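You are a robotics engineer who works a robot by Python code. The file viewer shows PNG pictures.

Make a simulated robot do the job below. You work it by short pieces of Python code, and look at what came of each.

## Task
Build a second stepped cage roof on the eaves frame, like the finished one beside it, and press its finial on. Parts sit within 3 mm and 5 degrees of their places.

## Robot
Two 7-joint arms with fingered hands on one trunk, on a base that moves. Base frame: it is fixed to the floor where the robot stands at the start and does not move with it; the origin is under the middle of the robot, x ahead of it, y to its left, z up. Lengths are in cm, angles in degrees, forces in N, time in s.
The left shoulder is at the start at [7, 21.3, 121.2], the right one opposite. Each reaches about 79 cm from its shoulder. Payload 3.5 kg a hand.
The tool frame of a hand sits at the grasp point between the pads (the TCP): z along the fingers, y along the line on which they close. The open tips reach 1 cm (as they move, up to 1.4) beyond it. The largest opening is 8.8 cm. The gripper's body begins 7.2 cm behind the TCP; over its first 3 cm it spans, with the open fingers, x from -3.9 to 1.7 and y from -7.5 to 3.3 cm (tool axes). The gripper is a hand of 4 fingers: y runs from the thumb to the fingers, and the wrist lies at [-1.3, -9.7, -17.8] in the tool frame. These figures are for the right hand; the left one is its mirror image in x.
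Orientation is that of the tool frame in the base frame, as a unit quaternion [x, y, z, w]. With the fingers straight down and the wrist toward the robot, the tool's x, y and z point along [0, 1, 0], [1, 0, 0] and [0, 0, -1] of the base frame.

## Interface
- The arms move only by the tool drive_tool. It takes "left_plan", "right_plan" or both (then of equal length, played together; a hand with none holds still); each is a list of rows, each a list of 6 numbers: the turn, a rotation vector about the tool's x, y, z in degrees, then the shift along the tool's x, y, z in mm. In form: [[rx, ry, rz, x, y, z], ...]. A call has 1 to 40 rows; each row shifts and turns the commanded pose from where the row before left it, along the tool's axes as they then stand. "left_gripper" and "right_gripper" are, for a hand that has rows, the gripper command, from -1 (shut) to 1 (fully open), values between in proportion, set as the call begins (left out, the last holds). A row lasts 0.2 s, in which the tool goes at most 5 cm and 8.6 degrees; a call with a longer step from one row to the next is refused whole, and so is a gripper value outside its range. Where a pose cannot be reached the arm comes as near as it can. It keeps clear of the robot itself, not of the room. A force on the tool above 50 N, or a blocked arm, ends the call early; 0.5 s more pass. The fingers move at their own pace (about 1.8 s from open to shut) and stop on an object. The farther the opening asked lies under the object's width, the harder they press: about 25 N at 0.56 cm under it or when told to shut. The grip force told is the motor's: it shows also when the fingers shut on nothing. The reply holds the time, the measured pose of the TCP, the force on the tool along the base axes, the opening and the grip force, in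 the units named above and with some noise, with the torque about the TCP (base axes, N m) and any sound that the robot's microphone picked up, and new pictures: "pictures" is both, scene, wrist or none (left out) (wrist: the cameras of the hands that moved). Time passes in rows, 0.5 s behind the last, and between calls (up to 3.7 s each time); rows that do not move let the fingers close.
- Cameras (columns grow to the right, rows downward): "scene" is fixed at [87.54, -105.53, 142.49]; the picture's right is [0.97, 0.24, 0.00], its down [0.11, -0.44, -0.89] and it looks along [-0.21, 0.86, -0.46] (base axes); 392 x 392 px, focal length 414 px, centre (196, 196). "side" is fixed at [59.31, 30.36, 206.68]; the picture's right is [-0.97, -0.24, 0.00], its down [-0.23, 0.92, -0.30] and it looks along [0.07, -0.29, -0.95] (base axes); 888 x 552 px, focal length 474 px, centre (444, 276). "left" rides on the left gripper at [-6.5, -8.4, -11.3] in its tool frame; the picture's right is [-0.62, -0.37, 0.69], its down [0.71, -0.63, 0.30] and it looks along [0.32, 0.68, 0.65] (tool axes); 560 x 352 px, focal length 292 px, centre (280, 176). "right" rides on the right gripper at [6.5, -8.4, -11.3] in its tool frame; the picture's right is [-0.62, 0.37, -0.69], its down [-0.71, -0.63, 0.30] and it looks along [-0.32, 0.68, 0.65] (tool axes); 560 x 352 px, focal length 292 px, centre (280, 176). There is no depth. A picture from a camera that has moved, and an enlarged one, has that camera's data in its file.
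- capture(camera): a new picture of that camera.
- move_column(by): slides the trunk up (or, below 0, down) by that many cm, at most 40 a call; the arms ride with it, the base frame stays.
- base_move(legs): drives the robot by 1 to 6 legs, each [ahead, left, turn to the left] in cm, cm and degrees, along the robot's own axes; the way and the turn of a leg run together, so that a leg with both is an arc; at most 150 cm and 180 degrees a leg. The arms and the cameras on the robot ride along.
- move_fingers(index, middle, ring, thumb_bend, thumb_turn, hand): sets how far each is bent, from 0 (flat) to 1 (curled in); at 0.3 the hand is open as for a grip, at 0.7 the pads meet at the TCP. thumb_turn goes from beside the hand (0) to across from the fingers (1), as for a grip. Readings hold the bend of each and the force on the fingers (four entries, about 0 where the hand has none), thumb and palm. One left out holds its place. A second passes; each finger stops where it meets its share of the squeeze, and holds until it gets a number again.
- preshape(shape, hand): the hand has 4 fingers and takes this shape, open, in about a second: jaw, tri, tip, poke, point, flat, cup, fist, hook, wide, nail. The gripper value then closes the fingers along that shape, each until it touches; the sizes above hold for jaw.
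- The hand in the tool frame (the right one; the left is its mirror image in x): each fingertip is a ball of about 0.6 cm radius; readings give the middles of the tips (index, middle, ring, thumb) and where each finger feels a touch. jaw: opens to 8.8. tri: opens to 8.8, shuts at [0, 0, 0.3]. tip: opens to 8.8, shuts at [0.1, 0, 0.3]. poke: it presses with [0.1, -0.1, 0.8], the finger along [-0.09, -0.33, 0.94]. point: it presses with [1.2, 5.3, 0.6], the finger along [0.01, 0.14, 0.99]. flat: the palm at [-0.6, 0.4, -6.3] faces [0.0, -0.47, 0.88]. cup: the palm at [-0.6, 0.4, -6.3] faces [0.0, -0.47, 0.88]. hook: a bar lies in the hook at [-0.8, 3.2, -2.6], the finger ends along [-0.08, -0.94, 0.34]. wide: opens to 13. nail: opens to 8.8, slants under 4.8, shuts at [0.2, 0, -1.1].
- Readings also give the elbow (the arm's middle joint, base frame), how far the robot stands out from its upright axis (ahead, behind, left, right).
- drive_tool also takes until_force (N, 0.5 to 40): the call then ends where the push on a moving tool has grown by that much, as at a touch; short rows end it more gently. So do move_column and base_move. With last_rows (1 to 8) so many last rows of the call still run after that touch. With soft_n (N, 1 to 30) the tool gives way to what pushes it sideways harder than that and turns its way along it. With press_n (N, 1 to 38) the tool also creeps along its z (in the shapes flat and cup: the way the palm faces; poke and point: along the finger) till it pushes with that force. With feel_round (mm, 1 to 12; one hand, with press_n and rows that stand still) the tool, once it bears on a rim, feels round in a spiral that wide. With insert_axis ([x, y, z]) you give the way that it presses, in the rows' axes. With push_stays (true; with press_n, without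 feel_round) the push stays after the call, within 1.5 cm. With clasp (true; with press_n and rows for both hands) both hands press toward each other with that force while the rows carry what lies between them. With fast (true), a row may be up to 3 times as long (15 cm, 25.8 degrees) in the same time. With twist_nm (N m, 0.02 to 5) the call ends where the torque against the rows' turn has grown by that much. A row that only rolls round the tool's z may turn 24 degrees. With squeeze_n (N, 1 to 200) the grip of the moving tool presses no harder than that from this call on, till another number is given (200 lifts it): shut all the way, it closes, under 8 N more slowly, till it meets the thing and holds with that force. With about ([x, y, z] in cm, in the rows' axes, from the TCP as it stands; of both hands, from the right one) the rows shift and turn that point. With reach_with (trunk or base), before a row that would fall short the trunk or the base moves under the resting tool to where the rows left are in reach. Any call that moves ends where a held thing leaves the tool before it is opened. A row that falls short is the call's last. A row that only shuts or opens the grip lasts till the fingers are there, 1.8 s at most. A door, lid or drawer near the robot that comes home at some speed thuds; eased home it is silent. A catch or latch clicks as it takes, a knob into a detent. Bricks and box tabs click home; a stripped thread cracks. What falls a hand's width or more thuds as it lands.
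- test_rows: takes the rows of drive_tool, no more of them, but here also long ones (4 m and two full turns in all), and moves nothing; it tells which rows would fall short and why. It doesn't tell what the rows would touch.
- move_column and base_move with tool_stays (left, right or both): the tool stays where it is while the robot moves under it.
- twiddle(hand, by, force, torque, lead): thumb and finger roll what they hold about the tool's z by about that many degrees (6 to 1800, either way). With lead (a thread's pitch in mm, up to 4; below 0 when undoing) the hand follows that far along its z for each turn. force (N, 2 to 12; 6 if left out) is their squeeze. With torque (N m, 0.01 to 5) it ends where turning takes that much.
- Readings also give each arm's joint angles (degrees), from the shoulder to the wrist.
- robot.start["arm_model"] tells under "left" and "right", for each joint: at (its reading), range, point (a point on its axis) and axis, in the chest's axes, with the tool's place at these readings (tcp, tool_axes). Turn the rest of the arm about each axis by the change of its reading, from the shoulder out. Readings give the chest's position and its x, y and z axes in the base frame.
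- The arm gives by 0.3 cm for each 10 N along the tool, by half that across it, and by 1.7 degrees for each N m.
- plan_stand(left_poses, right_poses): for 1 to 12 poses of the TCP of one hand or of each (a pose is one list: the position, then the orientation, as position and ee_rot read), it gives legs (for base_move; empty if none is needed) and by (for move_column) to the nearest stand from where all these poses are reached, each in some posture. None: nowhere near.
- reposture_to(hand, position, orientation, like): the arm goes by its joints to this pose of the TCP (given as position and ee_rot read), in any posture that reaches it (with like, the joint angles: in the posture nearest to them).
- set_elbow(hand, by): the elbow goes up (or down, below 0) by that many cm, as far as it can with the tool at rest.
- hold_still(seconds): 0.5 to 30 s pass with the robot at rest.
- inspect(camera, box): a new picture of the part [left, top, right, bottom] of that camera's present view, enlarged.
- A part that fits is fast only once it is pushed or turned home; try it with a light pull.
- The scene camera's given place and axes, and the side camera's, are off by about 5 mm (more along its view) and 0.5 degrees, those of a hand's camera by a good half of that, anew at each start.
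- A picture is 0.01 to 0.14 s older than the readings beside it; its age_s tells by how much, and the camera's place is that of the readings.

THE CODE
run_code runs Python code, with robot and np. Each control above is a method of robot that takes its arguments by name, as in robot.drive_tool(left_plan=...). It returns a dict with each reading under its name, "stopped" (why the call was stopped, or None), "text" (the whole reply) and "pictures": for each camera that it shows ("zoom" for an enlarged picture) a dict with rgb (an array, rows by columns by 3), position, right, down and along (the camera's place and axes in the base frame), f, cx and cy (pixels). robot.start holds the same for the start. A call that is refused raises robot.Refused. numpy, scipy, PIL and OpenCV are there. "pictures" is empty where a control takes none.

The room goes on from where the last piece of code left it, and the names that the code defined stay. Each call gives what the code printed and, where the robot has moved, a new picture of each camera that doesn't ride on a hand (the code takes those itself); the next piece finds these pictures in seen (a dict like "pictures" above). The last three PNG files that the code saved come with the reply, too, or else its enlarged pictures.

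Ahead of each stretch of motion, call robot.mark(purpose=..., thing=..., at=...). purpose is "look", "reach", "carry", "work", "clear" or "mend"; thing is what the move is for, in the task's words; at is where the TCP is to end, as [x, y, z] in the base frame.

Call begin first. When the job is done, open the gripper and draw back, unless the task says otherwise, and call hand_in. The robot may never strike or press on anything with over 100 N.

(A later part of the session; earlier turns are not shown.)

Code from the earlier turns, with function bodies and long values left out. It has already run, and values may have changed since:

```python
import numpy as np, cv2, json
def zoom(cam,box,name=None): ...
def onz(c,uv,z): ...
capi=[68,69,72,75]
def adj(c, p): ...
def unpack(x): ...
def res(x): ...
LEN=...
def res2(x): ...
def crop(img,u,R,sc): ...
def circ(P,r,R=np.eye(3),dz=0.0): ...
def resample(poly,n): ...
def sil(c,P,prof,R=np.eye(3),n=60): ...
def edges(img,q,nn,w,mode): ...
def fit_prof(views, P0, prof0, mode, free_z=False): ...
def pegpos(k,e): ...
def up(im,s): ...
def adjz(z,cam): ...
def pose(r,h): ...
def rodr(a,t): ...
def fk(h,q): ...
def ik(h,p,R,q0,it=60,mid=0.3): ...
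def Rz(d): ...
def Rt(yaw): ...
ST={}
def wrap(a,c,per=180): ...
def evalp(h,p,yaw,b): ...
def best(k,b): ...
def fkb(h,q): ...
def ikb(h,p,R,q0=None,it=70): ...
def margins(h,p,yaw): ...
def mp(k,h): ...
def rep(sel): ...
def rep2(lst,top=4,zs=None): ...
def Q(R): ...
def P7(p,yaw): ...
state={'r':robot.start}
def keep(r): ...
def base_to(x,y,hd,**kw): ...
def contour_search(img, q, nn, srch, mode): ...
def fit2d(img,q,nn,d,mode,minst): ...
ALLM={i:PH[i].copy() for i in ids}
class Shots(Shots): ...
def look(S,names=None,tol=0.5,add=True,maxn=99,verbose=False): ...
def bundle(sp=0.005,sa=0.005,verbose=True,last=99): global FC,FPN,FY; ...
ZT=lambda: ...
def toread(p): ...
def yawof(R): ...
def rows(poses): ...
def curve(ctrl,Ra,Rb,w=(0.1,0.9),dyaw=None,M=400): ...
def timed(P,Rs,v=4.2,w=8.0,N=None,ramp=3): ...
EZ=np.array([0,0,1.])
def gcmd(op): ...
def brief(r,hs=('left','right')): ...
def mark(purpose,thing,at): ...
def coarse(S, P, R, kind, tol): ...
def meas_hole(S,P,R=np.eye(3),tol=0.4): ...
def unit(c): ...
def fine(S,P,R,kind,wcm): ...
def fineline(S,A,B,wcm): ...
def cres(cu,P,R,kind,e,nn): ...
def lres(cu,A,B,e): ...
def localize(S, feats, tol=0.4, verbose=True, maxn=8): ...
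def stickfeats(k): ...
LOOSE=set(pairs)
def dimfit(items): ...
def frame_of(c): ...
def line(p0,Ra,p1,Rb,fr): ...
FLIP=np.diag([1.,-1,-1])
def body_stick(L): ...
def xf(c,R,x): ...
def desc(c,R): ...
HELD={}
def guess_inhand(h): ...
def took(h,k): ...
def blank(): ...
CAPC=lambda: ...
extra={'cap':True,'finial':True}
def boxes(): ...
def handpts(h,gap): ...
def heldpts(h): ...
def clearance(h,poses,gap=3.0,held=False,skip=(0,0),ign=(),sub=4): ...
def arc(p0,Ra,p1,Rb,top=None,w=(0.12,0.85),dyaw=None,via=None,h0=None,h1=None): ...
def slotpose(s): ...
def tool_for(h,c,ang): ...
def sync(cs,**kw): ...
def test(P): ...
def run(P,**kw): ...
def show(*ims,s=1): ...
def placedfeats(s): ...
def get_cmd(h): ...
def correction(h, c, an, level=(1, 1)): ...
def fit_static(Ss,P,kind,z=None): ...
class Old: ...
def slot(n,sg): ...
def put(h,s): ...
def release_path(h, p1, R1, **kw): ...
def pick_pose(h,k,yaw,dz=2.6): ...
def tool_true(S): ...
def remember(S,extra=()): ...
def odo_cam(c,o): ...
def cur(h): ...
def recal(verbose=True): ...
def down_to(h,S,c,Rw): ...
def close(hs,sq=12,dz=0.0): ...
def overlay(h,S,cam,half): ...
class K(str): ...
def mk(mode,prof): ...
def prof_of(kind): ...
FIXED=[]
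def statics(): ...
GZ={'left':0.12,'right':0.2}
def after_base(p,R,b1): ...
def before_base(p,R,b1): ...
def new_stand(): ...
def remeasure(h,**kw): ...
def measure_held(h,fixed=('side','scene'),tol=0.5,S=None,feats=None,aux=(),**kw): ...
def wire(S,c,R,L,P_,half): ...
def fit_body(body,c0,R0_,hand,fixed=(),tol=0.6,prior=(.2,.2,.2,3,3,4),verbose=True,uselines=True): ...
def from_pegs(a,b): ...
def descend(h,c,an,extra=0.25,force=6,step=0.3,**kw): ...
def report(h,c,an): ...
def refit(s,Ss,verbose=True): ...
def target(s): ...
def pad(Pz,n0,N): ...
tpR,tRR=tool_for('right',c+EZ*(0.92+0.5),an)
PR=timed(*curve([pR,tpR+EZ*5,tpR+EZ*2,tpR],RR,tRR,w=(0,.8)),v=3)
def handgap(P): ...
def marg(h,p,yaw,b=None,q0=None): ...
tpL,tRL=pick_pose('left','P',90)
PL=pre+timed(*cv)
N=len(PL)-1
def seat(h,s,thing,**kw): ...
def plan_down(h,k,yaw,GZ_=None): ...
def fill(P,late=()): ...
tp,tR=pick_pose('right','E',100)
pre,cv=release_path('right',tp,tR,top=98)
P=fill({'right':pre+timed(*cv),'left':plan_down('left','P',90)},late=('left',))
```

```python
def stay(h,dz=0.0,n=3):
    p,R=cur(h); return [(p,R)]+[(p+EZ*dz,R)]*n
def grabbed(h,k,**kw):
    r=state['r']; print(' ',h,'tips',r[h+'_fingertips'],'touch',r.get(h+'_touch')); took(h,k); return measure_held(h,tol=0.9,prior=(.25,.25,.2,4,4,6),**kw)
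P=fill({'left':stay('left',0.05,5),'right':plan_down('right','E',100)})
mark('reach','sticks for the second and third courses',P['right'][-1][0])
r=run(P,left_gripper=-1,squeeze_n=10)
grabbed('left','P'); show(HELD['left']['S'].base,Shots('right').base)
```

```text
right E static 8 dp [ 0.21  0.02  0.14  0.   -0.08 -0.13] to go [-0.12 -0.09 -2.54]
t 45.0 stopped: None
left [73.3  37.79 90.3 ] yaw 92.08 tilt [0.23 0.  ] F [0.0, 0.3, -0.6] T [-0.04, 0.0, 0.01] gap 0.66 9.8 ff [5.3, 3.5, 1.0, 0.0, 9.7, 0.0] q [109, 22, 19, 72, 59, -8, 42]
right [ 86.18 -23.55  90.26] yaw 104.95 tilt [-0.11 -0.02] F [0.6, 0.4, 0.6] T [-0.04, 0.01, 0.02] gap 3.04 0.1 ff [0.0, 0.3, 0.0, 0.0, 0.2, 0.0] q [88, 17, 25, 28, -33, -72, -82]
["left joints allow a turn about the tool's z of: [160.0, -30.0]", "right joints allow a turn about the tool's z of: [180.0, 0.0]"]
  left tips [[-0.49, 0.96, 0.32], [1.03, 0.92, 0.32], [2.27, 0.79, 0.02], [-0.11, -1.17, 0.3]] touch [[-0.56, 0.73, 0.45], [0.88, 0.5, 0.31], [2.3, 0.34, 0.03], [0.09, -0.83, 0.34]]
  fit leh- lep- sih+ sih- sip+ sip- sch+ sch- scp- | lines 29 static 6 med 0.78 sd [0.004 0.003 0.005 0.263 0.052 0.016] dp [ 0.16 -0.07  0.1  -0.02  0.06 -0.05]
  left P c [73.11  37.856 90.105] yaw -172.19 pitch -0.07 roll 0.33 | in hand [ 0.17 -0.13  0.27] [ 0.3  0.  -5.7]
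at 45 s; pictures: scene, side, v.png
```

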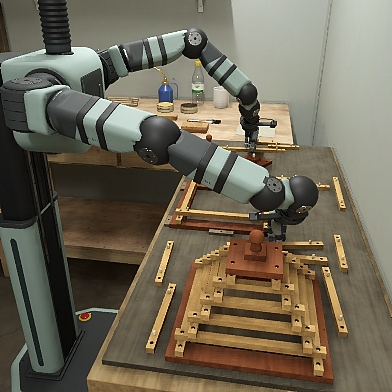

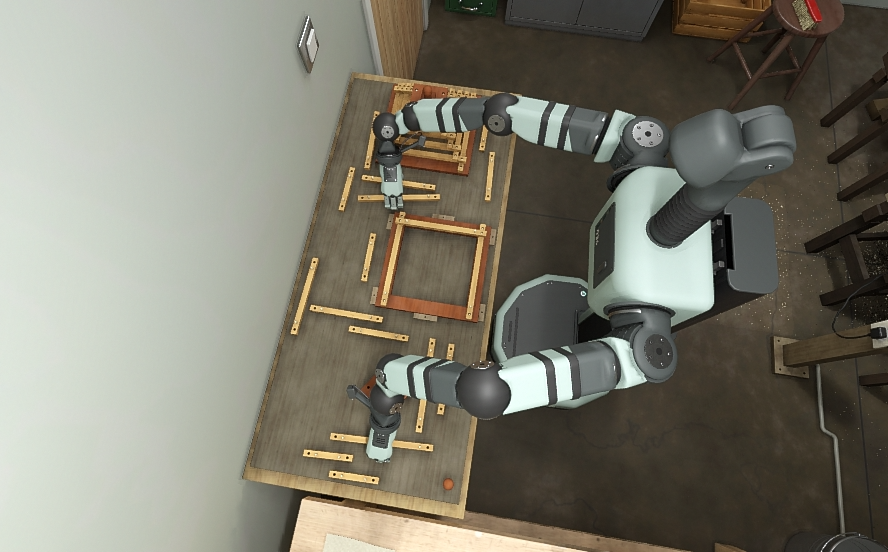

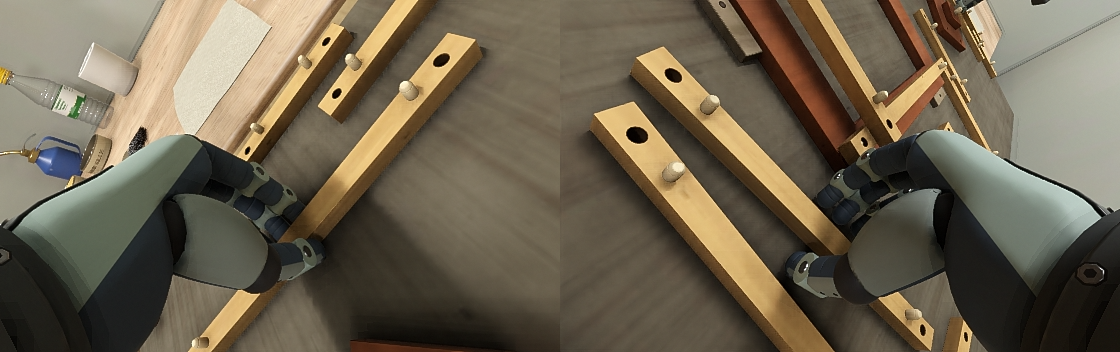

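```python
def fixedshots(): return [Shots('side'),Shots('scene')]
def carry_path(h,s,yaw,top=None,hov=0.55,**kw):
    c,an=target(s); HELD[h]['yaw']=yaw; tp,tR=tool_for(h,c+EZ*(0.92+hov),an); p,R=get_cmd(h)
    return timed(*arc(p,R,tp,tR,top=top or tp[2]+6,**kw))
def hover_check(h,s,aux=()):
    remeasure(h,aux=aux); F=HELD[h]['F']+[HELD[h]['S']]; n=abs(s); refit(n-1,F); refit(1-n,F); c,an=target(s); return report(h,c,an)
PL=carry_path('left',2,90,top=99.5)
P=fill({'left':PL,'right':stay('right',0.07,3)})
print(clearance('left',P['left'],1.0,True,(1.5,0)),'hands',handgap(P))
if test(P):
    mark('carry','second stick of the second course (right hand grips the next one)',PL[-1][0])
    r=run(P,right_gripper=-1,squeeze_n=10)
    grabbed('right','E'); hover_check('left',2); show(HELD['left']['S'].base,HELD['right']['S'].base)
```

```text
[('s1peg', (0.55, 13)), ('s-1peg', (0.56, 13)), ('s1', (1.46, 13)), ('s-1', (1.47, 13))] hands 16.2
13 rows: ['every row is in reach']
t 48.7 stopped: None
left [71.55  2.95 94.24] yaw 88.87 tilt [0.12 0.23] F [0.0, 0.1, 0.4] T [-0.04, 0.0, 0.01] gap 0.75 10.5 ff [5.8, 4.3, 0.8, 0.1, 10.9, 0.0] q [117, -21, 35, 81, 71, -32, 76]
right [ 86.26 -23.77  90.39] yaw 104.95 tilt [-0.02  0.11] F [0.4, -0.1, 1.4] T [0.02, -0.03, 0.04] gap 0.64 10.3 ff [5.6, 4.0, 0.5, 0.0, 10.7, 0.0] q [88, 17, 24, 30, -34, -71, -82]
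["left joints allow a turn about the tool's z of: [300.0, 0.0]", "right joints allow a turn about the tool's z of: [130.0, 0.0]"]
  right tips [[0.55, 0.84, 0.36], [-0.92, 0.82, 0.38], [-2.31, 0.82, -0.05], [0.13, -1.28, 0.29]] touch [[0.62, 0.47, 0.37], [-0.89, 0.42, 0.45], [-2.29, 0.32, 0.07], [0.06, -0.89, 0.29]]
  fit rih+ rih- rip+ rip- sih+ sih- sip+ sip- sch- | lines 28 static 7 med 0.64 sd [0.003 0.002 0.003 0.168 0.037 0.015] dp [ 0.15  0.13  0.12  0.03 -0.03 -0.02]
  right E c [ 86.288 -23.869  90.073] yaw -169.87 pitch 0.01 roll 0.50 | in hand [-0.04 -0.17  0.3 ] [0.6 0.1 4.8]
  fit leh- lep+ lep- sih+ sih- sip+ sip- | lines 21 static 7 med 0.55 sd [0.004 0.003 0.007 0.174 0.033 0.014] dp [-0.04 -0.04  0.1  -0.06  0.11 -0.03]
  left P c [71.376  2.86  94.019] yaw -175.93 pitch -1.61 roll 0.08 | in hand [ 0.15 -0.14  0.25] [ 0.2 -1.5 -5.2]
  s1 sih+ sih- sch- lep+ moved [ 0.01  0.02  0.    0.   -0.01  0.  ] | off ideal [ 0.04 -0.02  0.  ] -0.04 res 0.9
  s-1 sih+ sip+ sch- moved [-0.   -0.03 -0.   -0.   -0.02 -0.02] | off ideal [ 0.06 -0.   -0.01] -0.08 res 8.8
  ends (along,across,up): [[0.2, -0.05, 1.86], [0.21, 0.18, 1.25]]
at 49 s; pictures: scene, side, v.png
```

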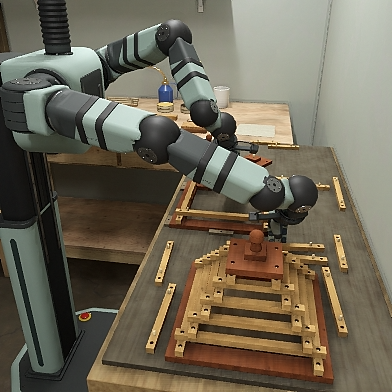

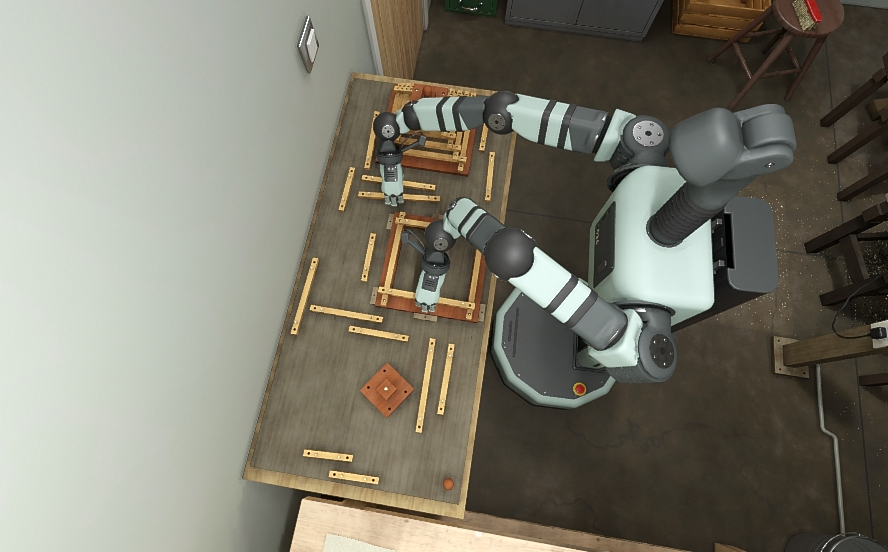

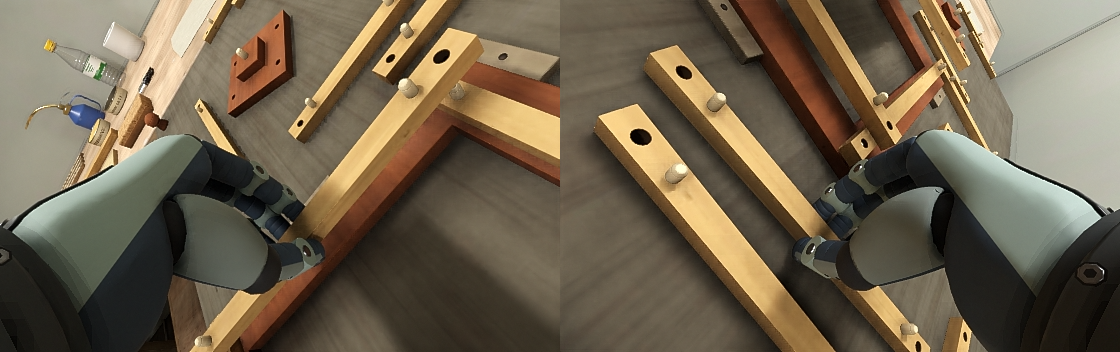

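```python
e=seat('left',2,'press the second stick of the second course onto its pegs'); blank()
```

```text
t 50.5 stopped: stopped in row 7 (left hand): the force on the tool changed by as much as was asked; the commanded pose now lies on the row's line, as far along as the tool got
left [71.27  2.84 93.48] yaw 89.44 tilt [-1.49  0.23] F [0.2, -0.1, -0.5] T [-0.03, 0.02, -0.02] gap 0.66 10.3 ff [5.6, 4.3, 1.1, 0.0, 11.0, 0.0] q [115, -21, 35, 79, 73, -32, 74]
["left joints allow a turn about the tool's z of: [310.0, 0.0]", "stopped in row 7 (left hand): the force on the tool changed by as much as was asked; the commanded pose now lies on the row's line, as far along as the tool got"]
  fit leh- lep+ lep- sih+ sih- sip+ sip- | lines 21 static 7 med 0.62 sd [0.004 0.003 0.007 0.178 0.034 0.014] dp [-0.08  0.03  0.11 -0.15 -0.04 -0.02]
  left P c [71.118  2.83  93.186] yaw -175.98 pitch 1.16 roll -1.35 | in hand [ 0.17 -0.18  0.24] [-0.9 -0.4 -4.6]
  ends (along,across,up): [[-0.06, -0.07, 0.5], [-0.05, 0.18, 0.94]]
at 51 s; pictures: scene, side, v.png
```

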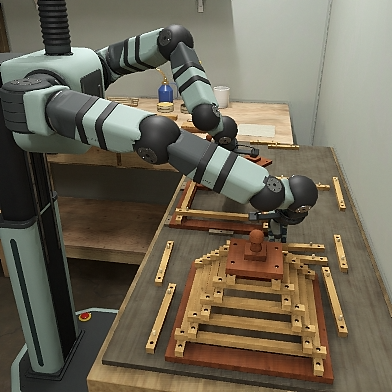

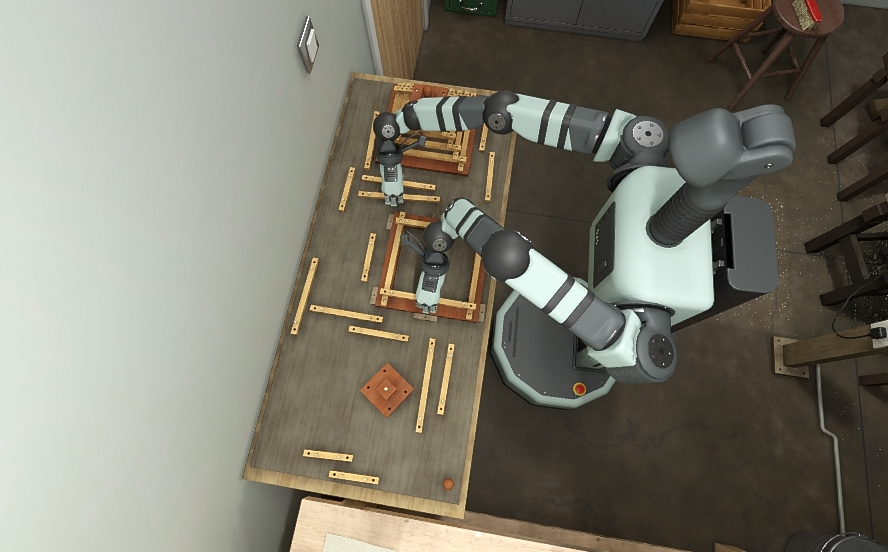

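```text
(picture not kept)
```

```python
e=seat('left',2,'press the second stick of the second course onto its pegs'); blank()
```

```text
t 51.8 stopped: None
left [71.16  2.84 92.55] yaw 90.02 tilt [-0.23 -1.03] F [0.5, 1.1, 2.5] T [0.01, 0.03, 0.02] gap 0.66 9.8 ff [6.0, 4.5, 1.2, 0.1, 11.2, 0.0] q [114, -19, 36, 80, 72, -30, 77]
["left joints allow a turn about the tool's z of: [300.0, -10.0]"]
  fit leh- lep+ lep- sih+ sih- sip+ sip- | lines 21 static 7 med 0.53 sd [0.003 0.003 0.007 0.176 0.034 0.013] dp [0.04 0.   0.02 0.01 0.01 0.  ]
  left P c [71.088  2.777 92.471] yaw -175.38 pitch 0.02 roll 0.07 | in hand [ 0.16 -0.18  0.22] [-0.9 -0.2 -4.7]
  ends (along,across,up): [[-0.09, -0.01, 0.0], [-0.09, 0.01, 0.01]]
at 52 s; pictures: scene, side, v.png
```

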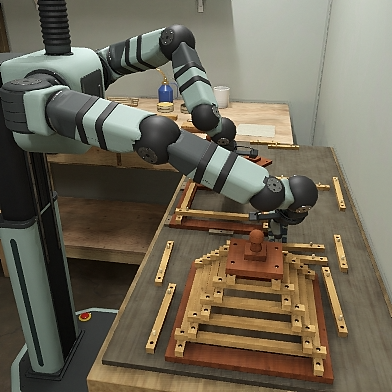

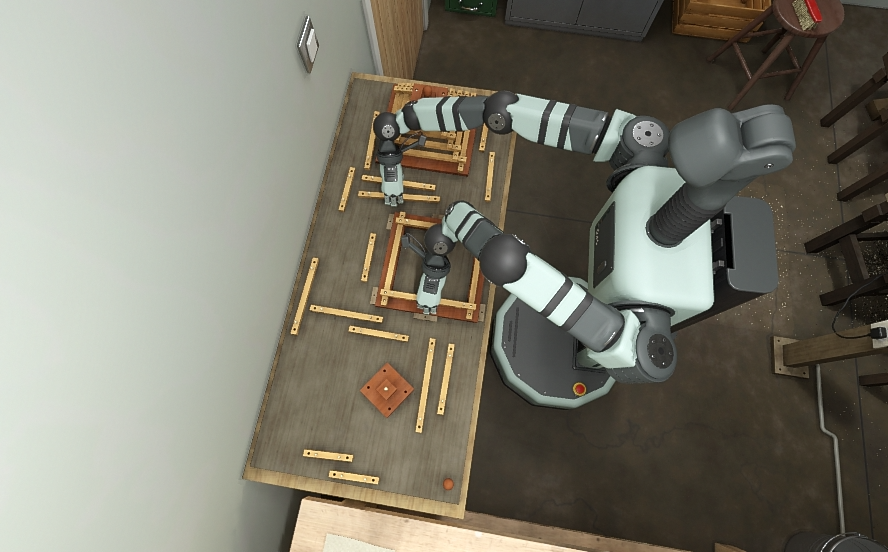

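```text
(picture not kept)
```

```python
PRE={'left':-4,'right':4.5}
def pick_pose(h,k,yaw,dz=2.6): return ST[k]['c']+EZ*dz,Rt(wrap(ST[k]['ang']-90,yaw)+PRE[h])
def took(h,k):
    p,R=cur(h); LOOSE.discard(k)
    q=R.T@(ST[k]['c']-p); HELD[h]=dict(k=k,body=body_stick(LEN[k]),p=np.array([q[0],-0.15,q[2]]),R=Rz(guess_inhand(h))@FLIP)
def other(h): return 'left' if h=='right' else 'right'
def stagger(h,Pa,Pb,need=8):
    # start the other hand as early as keeps the hands apart
    for d in range(0,30):
        N=max(len(Pa)-1,len(Pb)-1+d); P={h:pad(Pa,0,N),other(h):pad(Pb,d,N)}
        if handgap(P)>=need: return P
    print('no stagger'); return P
put('left',2); F=fixedshots(); refit(-2,F)
tp,tR=pick_pose('left','M',0); pre,cv=release_path('left',tp,tR,top=98.5); PL=pre+timed(*cv)
PR=carry_path('right',3,5,top=101)
P=stagger('left',PL,PR,10)
print(clearance('left',P['left'],3.0,False,(1.5,0)),clearance('right',P['right'],1.0,True,(1.5,0)),'hands',handgap(P),len(PL),len(PR))
if test(P):
    mark('carry','first stick of the third course (left hand goes for the next one)',PR[-1][0])
    r=run(P,left_gripper=gcmd(3.0)); hover_check('right',3)
blank()
```

```text
s-2 sih+ sip+ sch- scp+ scp- moved [-0.03 -0.02 -0.    0.    0.03 -0.08] | off ideal [-0.02  0.   -0.01] -0.12 res 9.8
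[('s2', (0.79, 5)), ('cap', (1.7, 19)), ('M', (1.87, 19)), ('N', (2.04, 19))] [('s2peg', (0.54, 17)), ('s-2peg', (0.55, 17)), ('s2', (1.46, 17)), ('s-2', (1.47, 17))] hands 11.2 20 18
19 rows: ['every row is in reach']
t 56.7 stopped: None
left [66.64 22.64 92.51] yaw 1.92 tilt [-0.08 -0.24] F [-0.4, 0.5, 0.3] T [0.0, 0.0, -0.01] gap 3.03 0.1 ff [0.0, 0.0, 0.0, 0.0, 0.2, 0.1] q [137, 46, 7, 124, 13, 24, -42]
right [80.88 -6.62 95.45] yaw 9.79 tilt [ 0.5  -0.12] F [0.3, 0.3, -0.1] T [-0.01, -0.02, -0.05] gap 0.73 10.5 ff [5.2, 4.9, 0.5, 0.0, 10.7, 0.0] q [125, -11, 29, 92, 28, 5, 9]
["left joints allow a turn about the tool's z of: [210.0, -250.0]", "right joints allow a turn about the tool's z of: [30.0, -120.0]"]
  fit rih+ rip+ rip- sih+ sih- sip+ sip- sch+ sch- scp- | lines 28 static 4 med 0.57 sd [0.002 0.003 0.004 0.028 0.176 0.015] dp [-0.01 -0.25  0.09 -0.07  0.03 -0.07]
  right E c [80.753 -6.423 95.211] yaw 94.72 pitch -1.67 roll -1.18 | in hand [-0.11 -0.2   0.27] [-0.6 -1.3  5. ]
  s2 sih+ sih- sip- sch- scp- moved [ 0.01 -0.04 -0.   -0.    0.01  0.06] | off ideal [-0.02 -0.06 -0.01] -0.04 res 1.0
  s-2 sih+ sih- sip- sch+ sch- scp+ scp- rip+ moved [ 0.   -0.    0.01  0.   -0.03  0.04] | off ideal [-0.02 -0.   -0.  ] -0.07 res 1.9
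  ends (along,across,up): [[-0.04, 0.13, 1.26], [-0.03, 0.14, 1.83]]
at 57 s; pictures: scene, side, v.png
```

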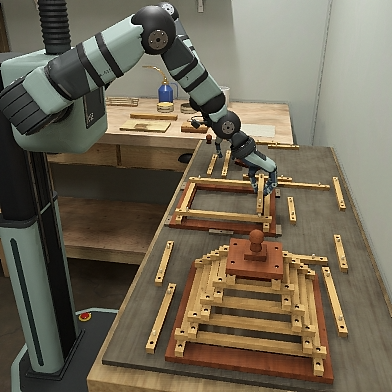

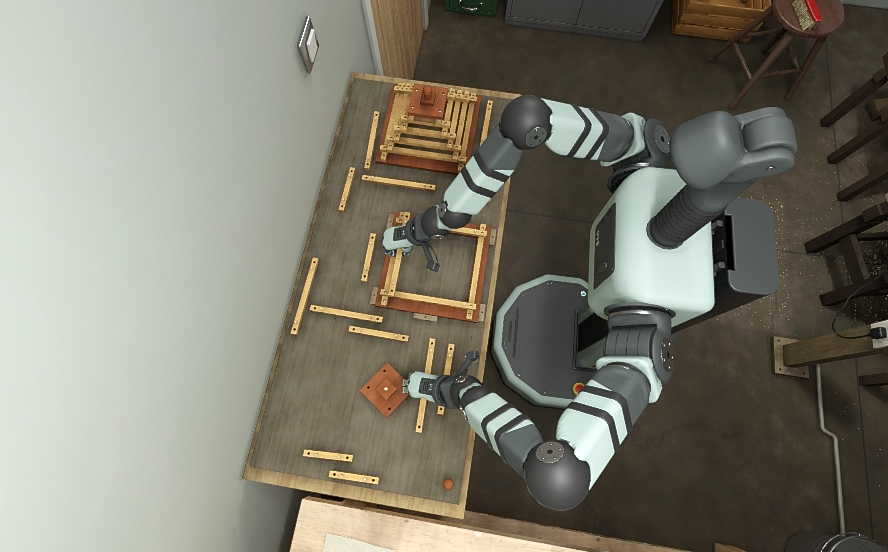

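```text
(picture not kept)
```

```python
e=seat('right',3,'press the first stick of the third course onto its pegs'); blank()
```

```text
t 58.5 stopped: None
right [81.16 -6.2  93.82] yaw 9.8 tilt [-1.02  1.46] F [-0.2, -1.5, 0.7] T [-0.01, 0.05, -0.03] gap 0.79 9.7 ff [5.1, 5.0, 0.5, 0.0, 10.9, 0.0] q [122, -10, 28, 90, 26, 5, 8]
["right joints allow a turn about the tool's z of: [30.0, -120.0]"]
  fit rih+ rip+ rip- sih+ sih- sip+ sch- scp+ scp- | lines 27 static 4 med 0.59 sd [0.002 0.003 0.006 0.038 0.192 0.015] dp [-0.09 -0.25  0.05 -0.01 -0.07 -0.08]
  right E c [80.995 -6.241 93.673] yaw 94.75 pitch 0.04 roll 0.07 | in hand [-0.12 -0.22  0.24] [-0.7 -1.5  5. ]
  ends (along,across,up): [[0.12, -0.12, 0.01], [0.12, -0.12, -0.0]]
at 59 s; pictures: scene, side, v.png
```

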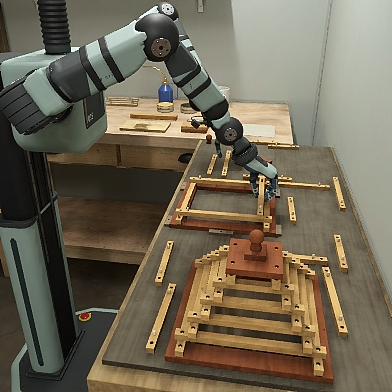

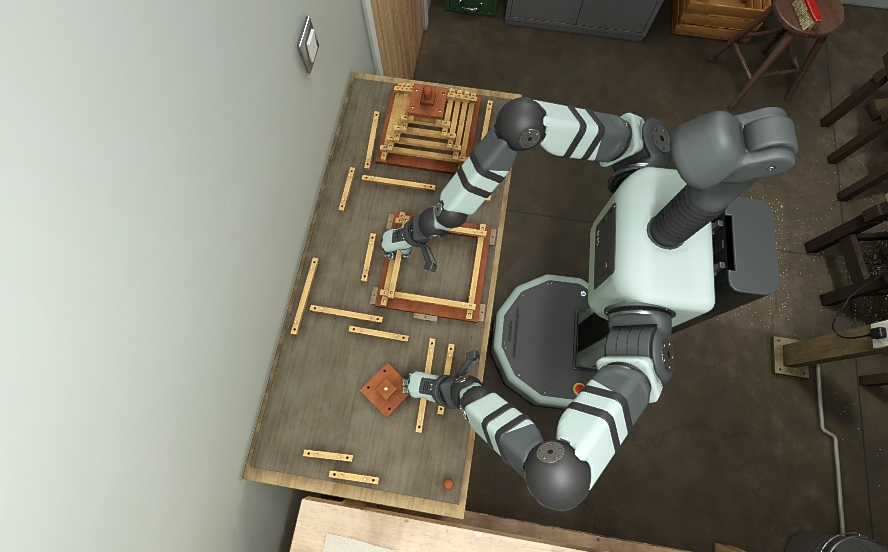

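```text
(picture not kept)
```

```python
put('right',3)
tp,tR=pick_pose('right','D',95); pre,cv=release_path('right',tp,tR,top=99)
P=fill({'right':pre+timed(*cv),'left':plan_down('left','M',0)},late=('left',))
print(clearance('right',P['right'],3.0,False,(1.5,0)),clearance('right',[(tp,tR),(tp-EZ*2.4,tR)],3.0,ign=('mat','D')),clearance('left',P['left'],3.0,ign=('mat','M')))
if test(P):
    mark('reach','sticks for the third and fourth courses',tp)
    r=run(P,right_gripper=gcmd(3.0)); F=fixedshots()
    for s in(1,-1,2,-2,3): refit(s,F)
blank()
```

```text
left M static 8 dp [-0.01  0.07  0.06 -0.   -0.07 -0.06] to go [-0.06 -0.18 -2.44]
[('s3', (0.85, 5)), ('D', (1.87, 19)), ('s3peg', (1.88, 8)), ('mat', (2.65, 19))] [('roof0', (2.37, 1)), ('roof9', (2.4, 1)), ('roofcap', (2.5, 1)), ('roof8', (2.63, 1))] [('cap', (-0.4, 19)), ('N', (0.83, 19)), ('capboss', (1.99, 19)), ('Npeg', (2.57, 19))]
19 rows: ['every row is in reach']
t 63.3 stopped: None
right [ 87.52 -27.86  92.85] yaw 99.42 tilt [0.11 0.01] F [-0.7, 0.0, -0.8] T [-0.01, 0.0, -0.02] gap 2.95 0.1 ff [0.0, 0.0, 0.0, 0.0, 0.0, 0.0] q [90, 22, 27, 27, -31, -75, -82]
left [66.37 22.51 90.47] yaw 1.92 tilt [0.16 0.  ] F [-1.3, -0.3, 3.5] T [0.02, -0.1, 0.0] gap 3.09 0.1 ff [0.0, 2.7, 1.0, 0.1, 0.0, 0.0] q [132, 46, 8, 122, 10, 27, -44]
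["left joints allow a turn about the tool's z of: [210.0, -250.0]", "right joints allow a turn about the tool's z of: [180.0, 0.0]"]
  s1 sih+ sih- sch- moved [-0.    0.05  0.    0.   -0.    0.07] | off ideal [0.03 0.03 0.  ] 0.03 res 1.2
  s-1 sih+ sih- sch- moved [-0.02 -0.    0.01  0.   -0.04  0.09] | off ideal [ 0.04 -0.   -0.01] 0.01 res 0.5
  s2 sih+ sih- sip- moved [ 0.08  0.09 -0.   -0.    0.    0.16] | off ideal [ 0.06  0.04 -0.01] 0.12 res 2.3
  s-2 sih+ sih- sip- sch- scp- moved [ 0.09  0.05 -0.   -0.    0.03  0.16] | off ideal [ 0.07  0.04 -0.01] 0.09 res 2.1
  s3 sih+ sih- sip+ sip- moved [-0.04 -0.02 -0.   -0.   -0.03 -0.03] | off ideal [ 0.06  0.08 -0.  ] -0.0 res 0.9
at 63 s; pictures: scene, side, v.png
```

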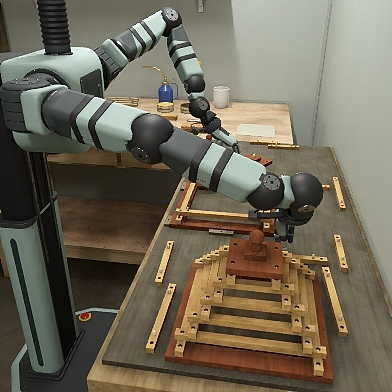

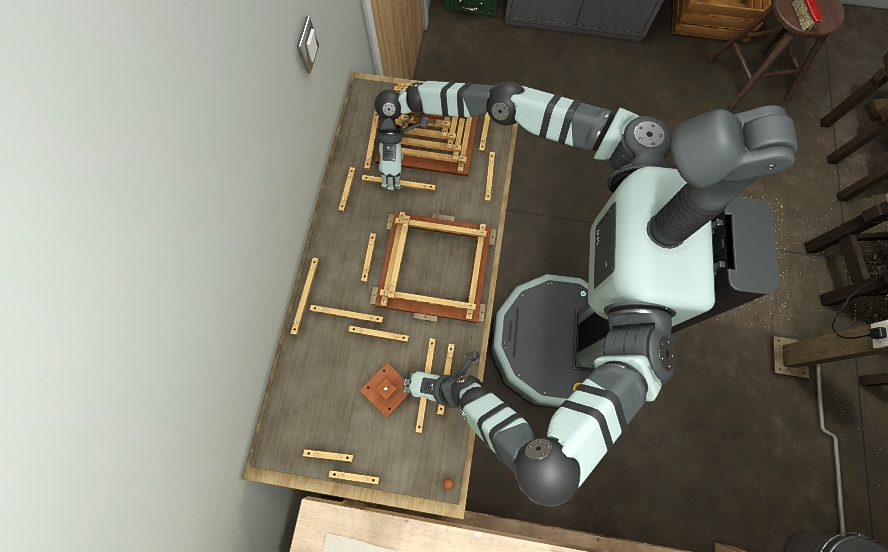

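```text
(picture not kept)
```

```python
print(state['r']['left_fingertips'],state['r']['left_touch'])
F=fixedshots()
for i in capi:
    m=coarse(F[0],ALLM[i],np.eye(3),'hole',0.5); print(i,ALLM[i].round(2),None if m is None else (onz(unit(F[0].c),m['xy'],ALLM[i][2])-ALLM[i]).round(2))
z=zoom('side',[380,365,445,405]); z2=zoom('left',[200,150,400,300]); show(z['rgb'],z2['rgb'])
p,R=cur('left')
for dx,dy,g in[(0,0,3),(-.4,0,2.4),(-.3,-1,2.4),(0,-1.5,2.4),(0,-2,3)]:
    q=ST['M']['c']+Rz(5.9)@np.array([dx,dy,.12]); print(dx,dy,g,clearance('left',[(q,R),(q,R)],g,ign=('mat',)))
```

```text
[[-0.47, 2.14, 0.34], [0.91, 2.03, 0.31], [2.27, 2.07, 0.02], [0.04, -2.19, 0.19]] [None, [1.24, 3.41, -0.01], [2.1, 2.79, 0.0], None]
68 [77.01 22.05 90.07] [0.09 0.01 0.  ]
69 [79.65 26.76 90.07] [0.04 0.03 0.  ]
72 [70.73 25.58 90.07] None
75 [73.37 30.29 90.07] [ 0.01 -0.03  0.  ]
0 0 3 [('cap', (-0.4, 1)), ('M', (0.64, 1)), ('N', (0.83, 1)), ('capboss', (2.0, 1))]
-0.4 0 2.4 [('cap', (0.04, 1)), ('M', (0.06, 1)), ('N', (0.73, 1)), ('Npeg', (2.54, 1))]
-0.3 -1 2.4 [('cap', (-0.12, 1)), ('M', (0.16, 1)), ('N', (0.85, 1)), ('capboss', (2.73, 1))]
0 -1.5 2.4 [('cap', (0.1, 1)), ('M', (0.34, 1)), ('N', (1.16, 1)), ('capboss', (2.67, 1))]
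0 -2 3 [('cap', (0.3, 1)), ('M', (0.64, 1)), ('N', (0.88, 1)), ('capboss', (2.72, 1))]
at 63 s; pictures: v.png
```

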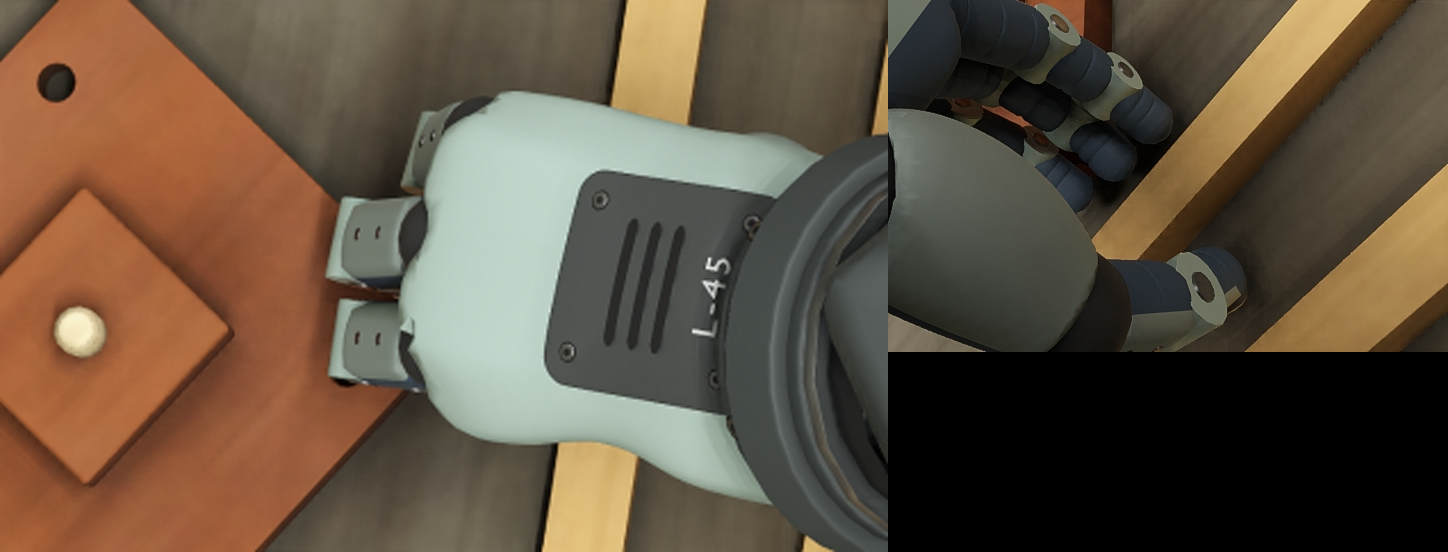

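```python
capstatic=[False]
def statics():
    f=[f for k in sorted(LOOSE) for f in stickfeats(k)]+FIXED
    if extra['cap'] and capstatic[0]: f+=[('cap%d'%i,'hole',ALLM[i]) for i in capi]
    return f
def ok(*cl,need=0.25):
    print(*cl); good=all(c[0][1][0]>=need for c in cl if c)
    if not good: print('TOO CLOSE')
    return good
P=fill({'left':stay('left',0.05,5),'right':plan_down('right','D',95)})
if ok(clearance('right',P['right'],3.0,ign=('mat','D'))) and test(P):
    mark('reach','sticks for the third and fourth courses',P['right'][-1][0])
    r=run(P,left_gripper=-1,squeeze_n=12)
    grabbed('left','M'); show(HELD['left']['S'].base,Shots('right').base)
```

```text
right D static 7 dp [ 0.21  0.1   0.2  -0.04 -0.15 -0.09] to go [ 0.02 -0.09 -2.56]
[('roof0', (2.37, 4)), ('roof9', (2.4, 4)), ('roofcap', (2.5, 3)), ('roof8', (2.63, 4))]
5 rows: ['every row is in reach']
t 64.8 stopped: None
left [66.41 22.61 90.33] yaw 1.92 tilt [-0.16 -0.16] F [-0.1, -0.1, 0.4] T [0.01, 0.03, 0.0] gap 0.79 12.3 ff [2.1, 0.5, 0.9, 0.0, 4.0, 0.1] q [131, 46, 8, 122, 10, 27, -44]
right [ 87.67 -28.11  90.26] yaw 99.42 tilt [0. 0.] F [-0.4, -0.5, 2.0] T [0.0, 0.04, -0.01] gap 2.94 0.0 ff [1.4, 0.0, 0.1, 0.0, 0.6, 0.1] q [84, 20, 31, 21, -25, -77, -88]
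["left joints allow a turn about the tool's z of: [210.0, -250.0]", "right joints allow a turn about the tool's z of: [180.0, 0.0]"]
  left tips [[-0.52, 0.74, 0.35], [0.93, 0.68, 0.32], [2.27, 0.47, 0.05], [0.0, -1.6, 0.28]] touch [[-0.6, 0.24, 0.35], [1.01, 0.29, 0.39], [2.28, 0.05, 0.06], [0.0, -1.16, 0.25]]
  fit leh- lep- sih+ sih- sip+ sip- sch+ | lines 24 static 4 med 0.78 sd [0.003 0.003 0.01  0.077 0.315 0.018] dp [-0.07  0.01  0.09 -0.05 -0.17 -0.12]
  left M c [65.973 22.625 90.07 ] yaw 97.27 pitch 0.09 roll -0.32 | in hand [-0.03 -0.51  0.28] [-0.3  0.1 -5.3]
at 65 s; pictures: scene, side, v.png
```

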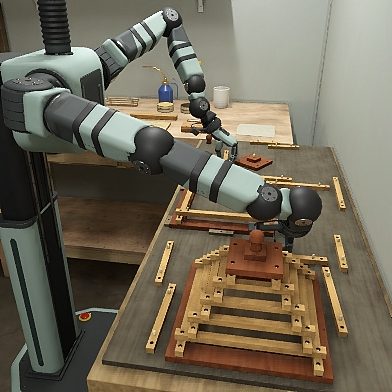

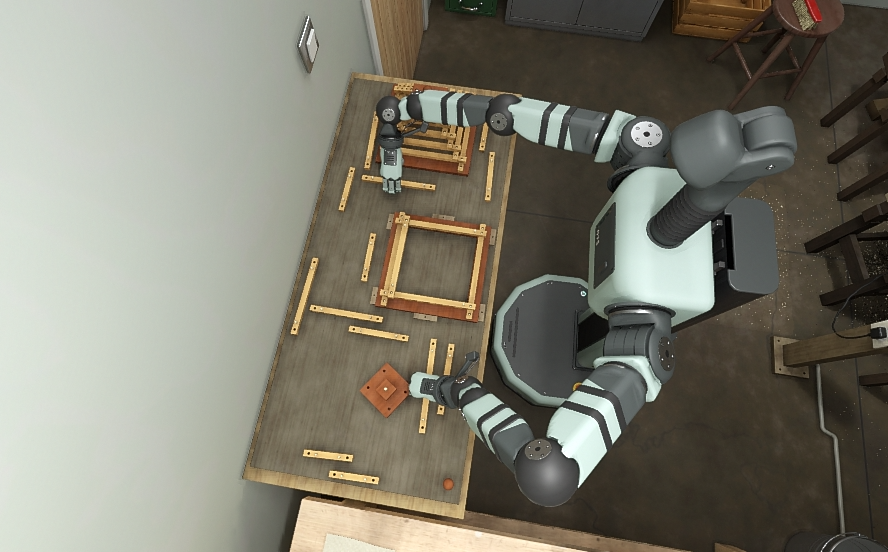

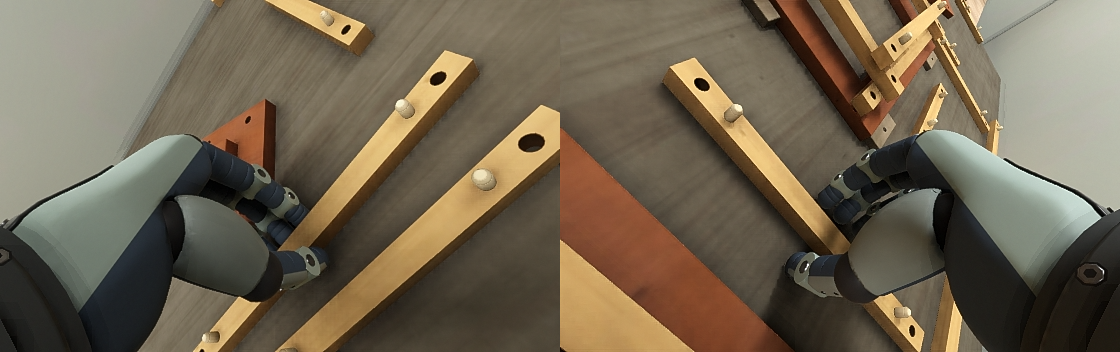

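```python
HELD['left']['p'][1]=-0.35
PL=carry_path('left',-3,0,top=101); PL=[PL[0]]*1+PL
P=fill({'left':PL,'right':stay('right',0.16,3)})
if ok(clearance('left',P['left'],1.0,True,(1.5,0))) and test(P):
    mark('carry','second stick of the third course (right hand grips the next one)',PL[-1][0])
    r=run(P,right_gripper=-1,squeeze_n=12)
    grabbed('right','D'); hover_check('left',-3); show(HELD['left']['S'].base,HELD['right']['S'].base)
```

```text
[('s2peg', (0.55, 13)), ('s-2peg', (0.55, 13)), ('s2', (1.47, 13)), ('s-2', (1.47, 13))]
13 rows: ['every row is in reach']
t 68.6 stopped: None
left [63.18 -7.99 95.39] yaw -0.51 tilt [-0.41 -0.08] F [0.4, 0.6, 0.1] T [-0.04, -0.02, 0.02] gap 0.59 12.1 ff [8.2, 2.0, 1.8, 0.1, 11.9, 0.0] q [132, -13, 50, 127, 49, 22, 34]
right [ 87.71 -28.17  90.45] yaw 99.42 tilt [-0.01  0.11] F [-0.5, 0.3, 1.2] T [0.01, 0.02, 0.01] gap 0.63 12.2 ff [9.9, 1.5, 2.5, 0.1, 13.8, 0.1] q [85, 20, 30, 22, -27, -76, -86]
["left joints allow a turn about the tool's z of: [180.0, -10.0]", "right joints allow a turn about the tool's z of: [180.0, 0.0]"]
  right tips [[0.46, 0.93, 0.43], [-0.86, 0.82, 0.32], [-2.3, 0.62, 0.13], [0.06, -1.29, 0.36]] touch [[0.56, 0.6, 0.41], [-0.88, 0.42, 0.24], [-2.32, 0.35, 0.08], [0.03, -0.95, 0.29]]
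  fit rih+ rih- rip+ rip- sih+ sih- sip+ sip- sch- | lines 27 static 7 med 0.72 sd [0.004 0.003 0.004 0.18  0.027 0.017] dp [-0.    0.1   0.12  0.02 -0.04 -0.08]
  right D c [ 87.582 -28.267  90.064] yaw -177.05 pitch -0.05 roll 0.09 | in hand [ 0.08 -0.14  0.33] [ 0.1 -0.   6.6]
  fit leh- lep- sih+ sih- sip+ sip- sch- scp- | lines 20 static 3 med 0.65 sd [0.003 0.005 0.011 0.066 0.219 0.016] dp [-0.04  0.04  0.02 -0.08  0.03 -0.  ]
  left M c [63.007 -7.809 95.201] yaw 95.03 pitch 1.20 roll 1.18 | in hand [-0.03 -0.37  0.26] [ 0.9  1.1 -5.4]
  s2 sih+ sih- moved [-0.    0.   -0.    0.    0.   -0.02] | off ideal [ 0.06  0.04 -0.01] 0.1 res 0.1
  s-2 sih+ sih- sch- scp- leh- moved [ 0.    0.   -0.    0.    0.02 -0.01] | off ideal [ 0.07  0.04 -0.01] 0.08 res 2.9
  ends (along,across,up): [[-0.02, 0.07, 1.74], [-0.02, -0.02, 1.32]]
at 69 s; pictures: scene, side, v.png
```

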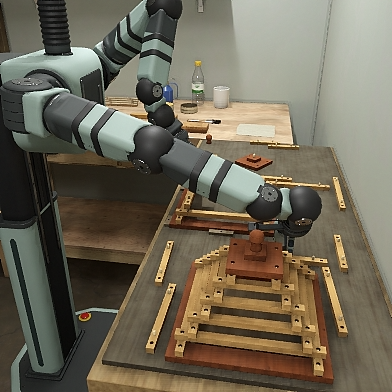

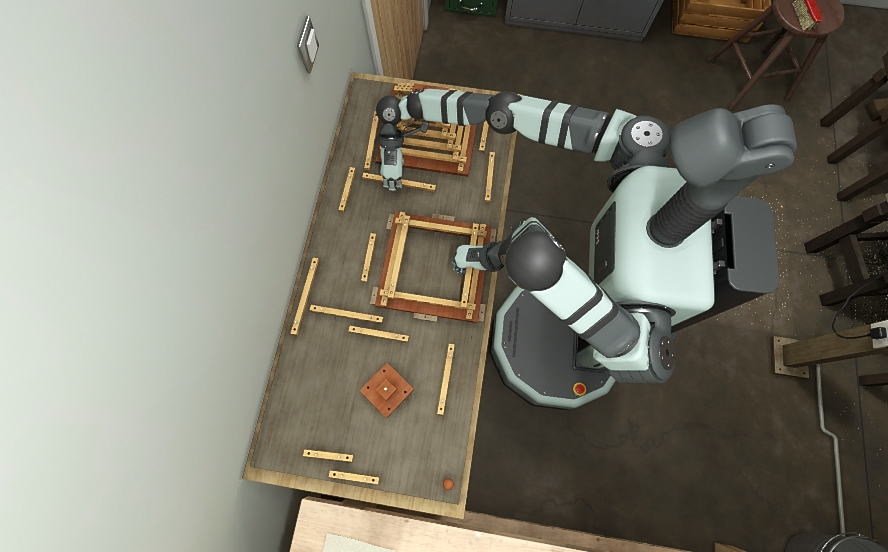

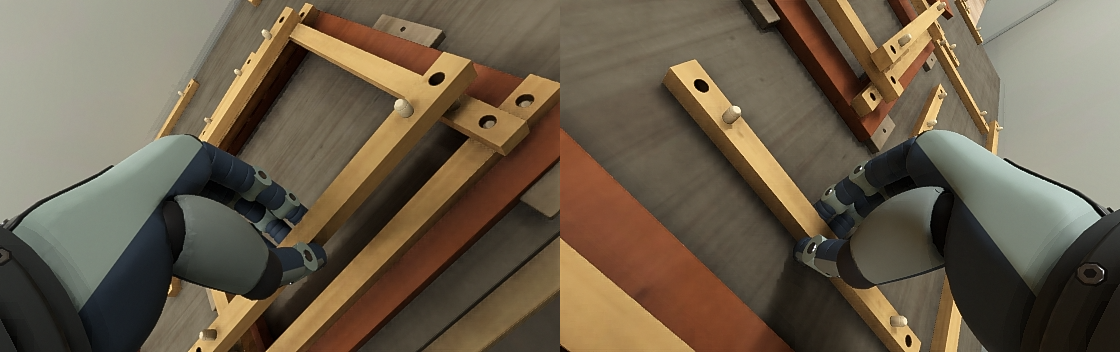

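```python
e=seat('left',-3,'press the second stick of the third course onto its pegs'); blank()
```

```text
t 70.2 stopped: stopped in row 6 (left hand): the force on the tool changed by as much as was asked; the commanded pose now lies on the row's line, as far along as the tool got
left [63.42 -7.89 94.69] yaw -0.83 tilt [ 0.72 -0.9 ] F [-0.4, -0.3, 0.7] T [0.03, 0.02, 0.02] gap 0.61 11.8 ff [9.0, 1.6, 2.6, 0.0, 13.9, 0.0] q [131, -13, 49, 127, 48, 25, 35]
["left joints allow a turn about the tool's z of: [180.0, -10.0]", "stopped in row 6 (left hand): the force on the tool changed by as much as was asked; the commanded pose now lies on the row's line, as far along as the tool got"]
  fit leh+ leh- lep- sih+ sih- sip+ sip- sch- scp- | lines 23 static 2 med 0.53 sd [0.003 0.004 0.011 0.054 0.192 0.015] dp [-0.16  0.09  0.07 -0.03  0.03  0.03]
  left M c [63.064 -7.742 94.576] yaw 90.03 pitch 0.06 roll -0.51 | in hand [-0.09 -0.45  0.23] [ 0.1  1.  -0.8]
  ends (along,across,up): [[0.01, -0.85, 0.92], [0.08, 0.78, 0.9]]
at 70 s; pictures: scene, side, v.png
```

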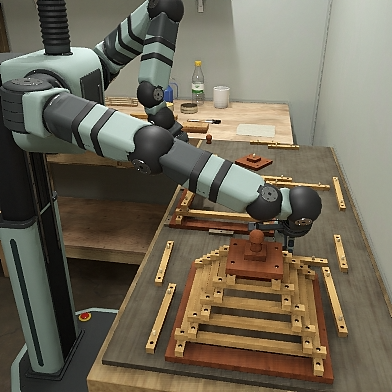

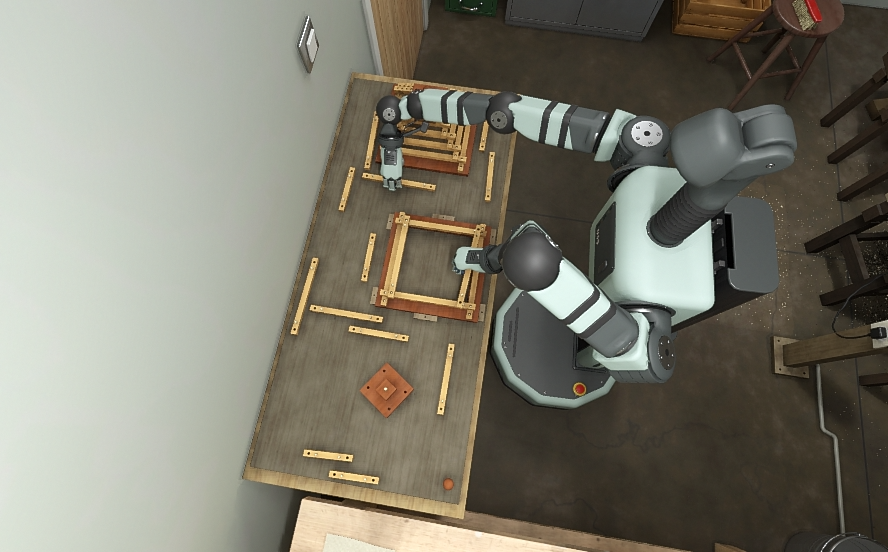

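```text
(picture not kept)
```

```python
print(state['r']['left_fingertips'],state['r']['left_touch'],state['r']['left_bend'])
c,an=target(-3); p,R,p1,R1=correction('left',c+EZ*(0.92+0.25),an,level=(0,1))
mark('mend','second stick of the third course, which missed its pegs',p1)
r=run({'left':line(p,R,p1,R1,[(0,.9),(.5,1),(1,1),(1,1)])},squeeze_n=9); print(r['left_fingertips'],r['left_touch'],r['left_bend'])
hover_check('left',-3); blank()
```

```text
[[-0.7, 0.6, 0.4], [0.85, 0.73, 0.3], [2.3, 0.59, 0.11], [-0.01, -1.49, 0.26]] [[-0.81, 0.3, 0.38], [0.98, 0.3, 0.25], [2.36, 0.18, 0.09], [-0.04, -1.08, 0.32]] [0.69, 0.69, 0.7, 0.63, 1.0]
t 71.3 stopped: None
left [63.4  -7.8  94.93] yaw 3.79 tilt [ 1.09 -1.18] F [0.1, 0.8, 0.0] T [0.01, 0.03, -0.01] gap 0.5 8.7 ff [7.2, 1.0, 1.3, 0.0, 9.4, 0.0] q [129, -13, 52, 126, 55, 23, 41]
["left joints allow a turn about the tool's z of: [190.0, -10.0]"]
[[-0.45, 0.63, 0.37], [0.83, 0.75, 0.4], [2.27, 0.6, 0.02], [-0.01, -1.49, 0.26]] [[-0.52, 0.27, 0.48], [0.73, 0.17, 0.39], [2.25, 0.2, 0.01], [0.06, -1.12, 0.2]] [0.68, 0.69, 0.7, 0.63, 1.0]
  fit leh+ leh- lep- sih+ sih- sip+ sip- sch- scp- | lines 24 static 2 med 0.56 sd [0.003 0.004 0.011 0.055 0.189 0.015] dp [-0.08 -0.02  0.06 -0.05 -0.03 -0.06]
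  left M c [63.003 -7.74  94.719] yaw 96.72 pitch 0.78 roll -1.22 | in hand [-0.04 -0.44  0.28] [-0.3  1.9 -2.8]
  s2 sih+ sih- moved [ 0.   -0.   -0.   -0.    0.01  0.01] | off ideal [ 0.07  0.03 -0.01] 0.11 res 0.3
  s-2 sih+ sih- sch- leh- moved [-0.   -0.   -0.    0.   -0.01  0.01] | off ideal [ 0.07  0.04 -0.01] 0.09 res 0.5
  ends (along,across,up): [[0.05, 0.37, 1.19], [0.06, -0.32, 0.92]]
at 71 s; pictures: scene, side, v.png
```

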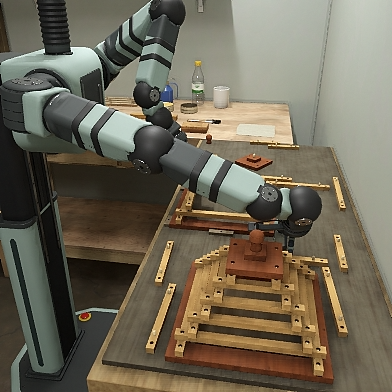

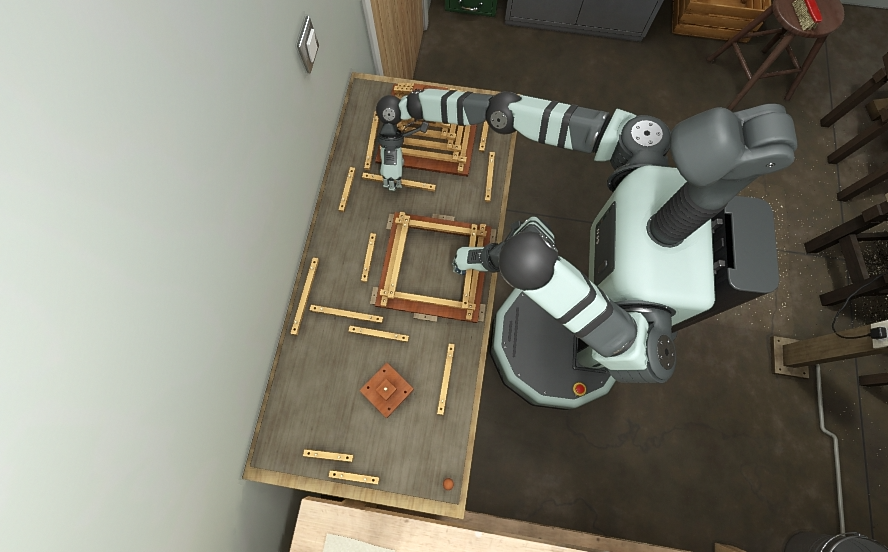

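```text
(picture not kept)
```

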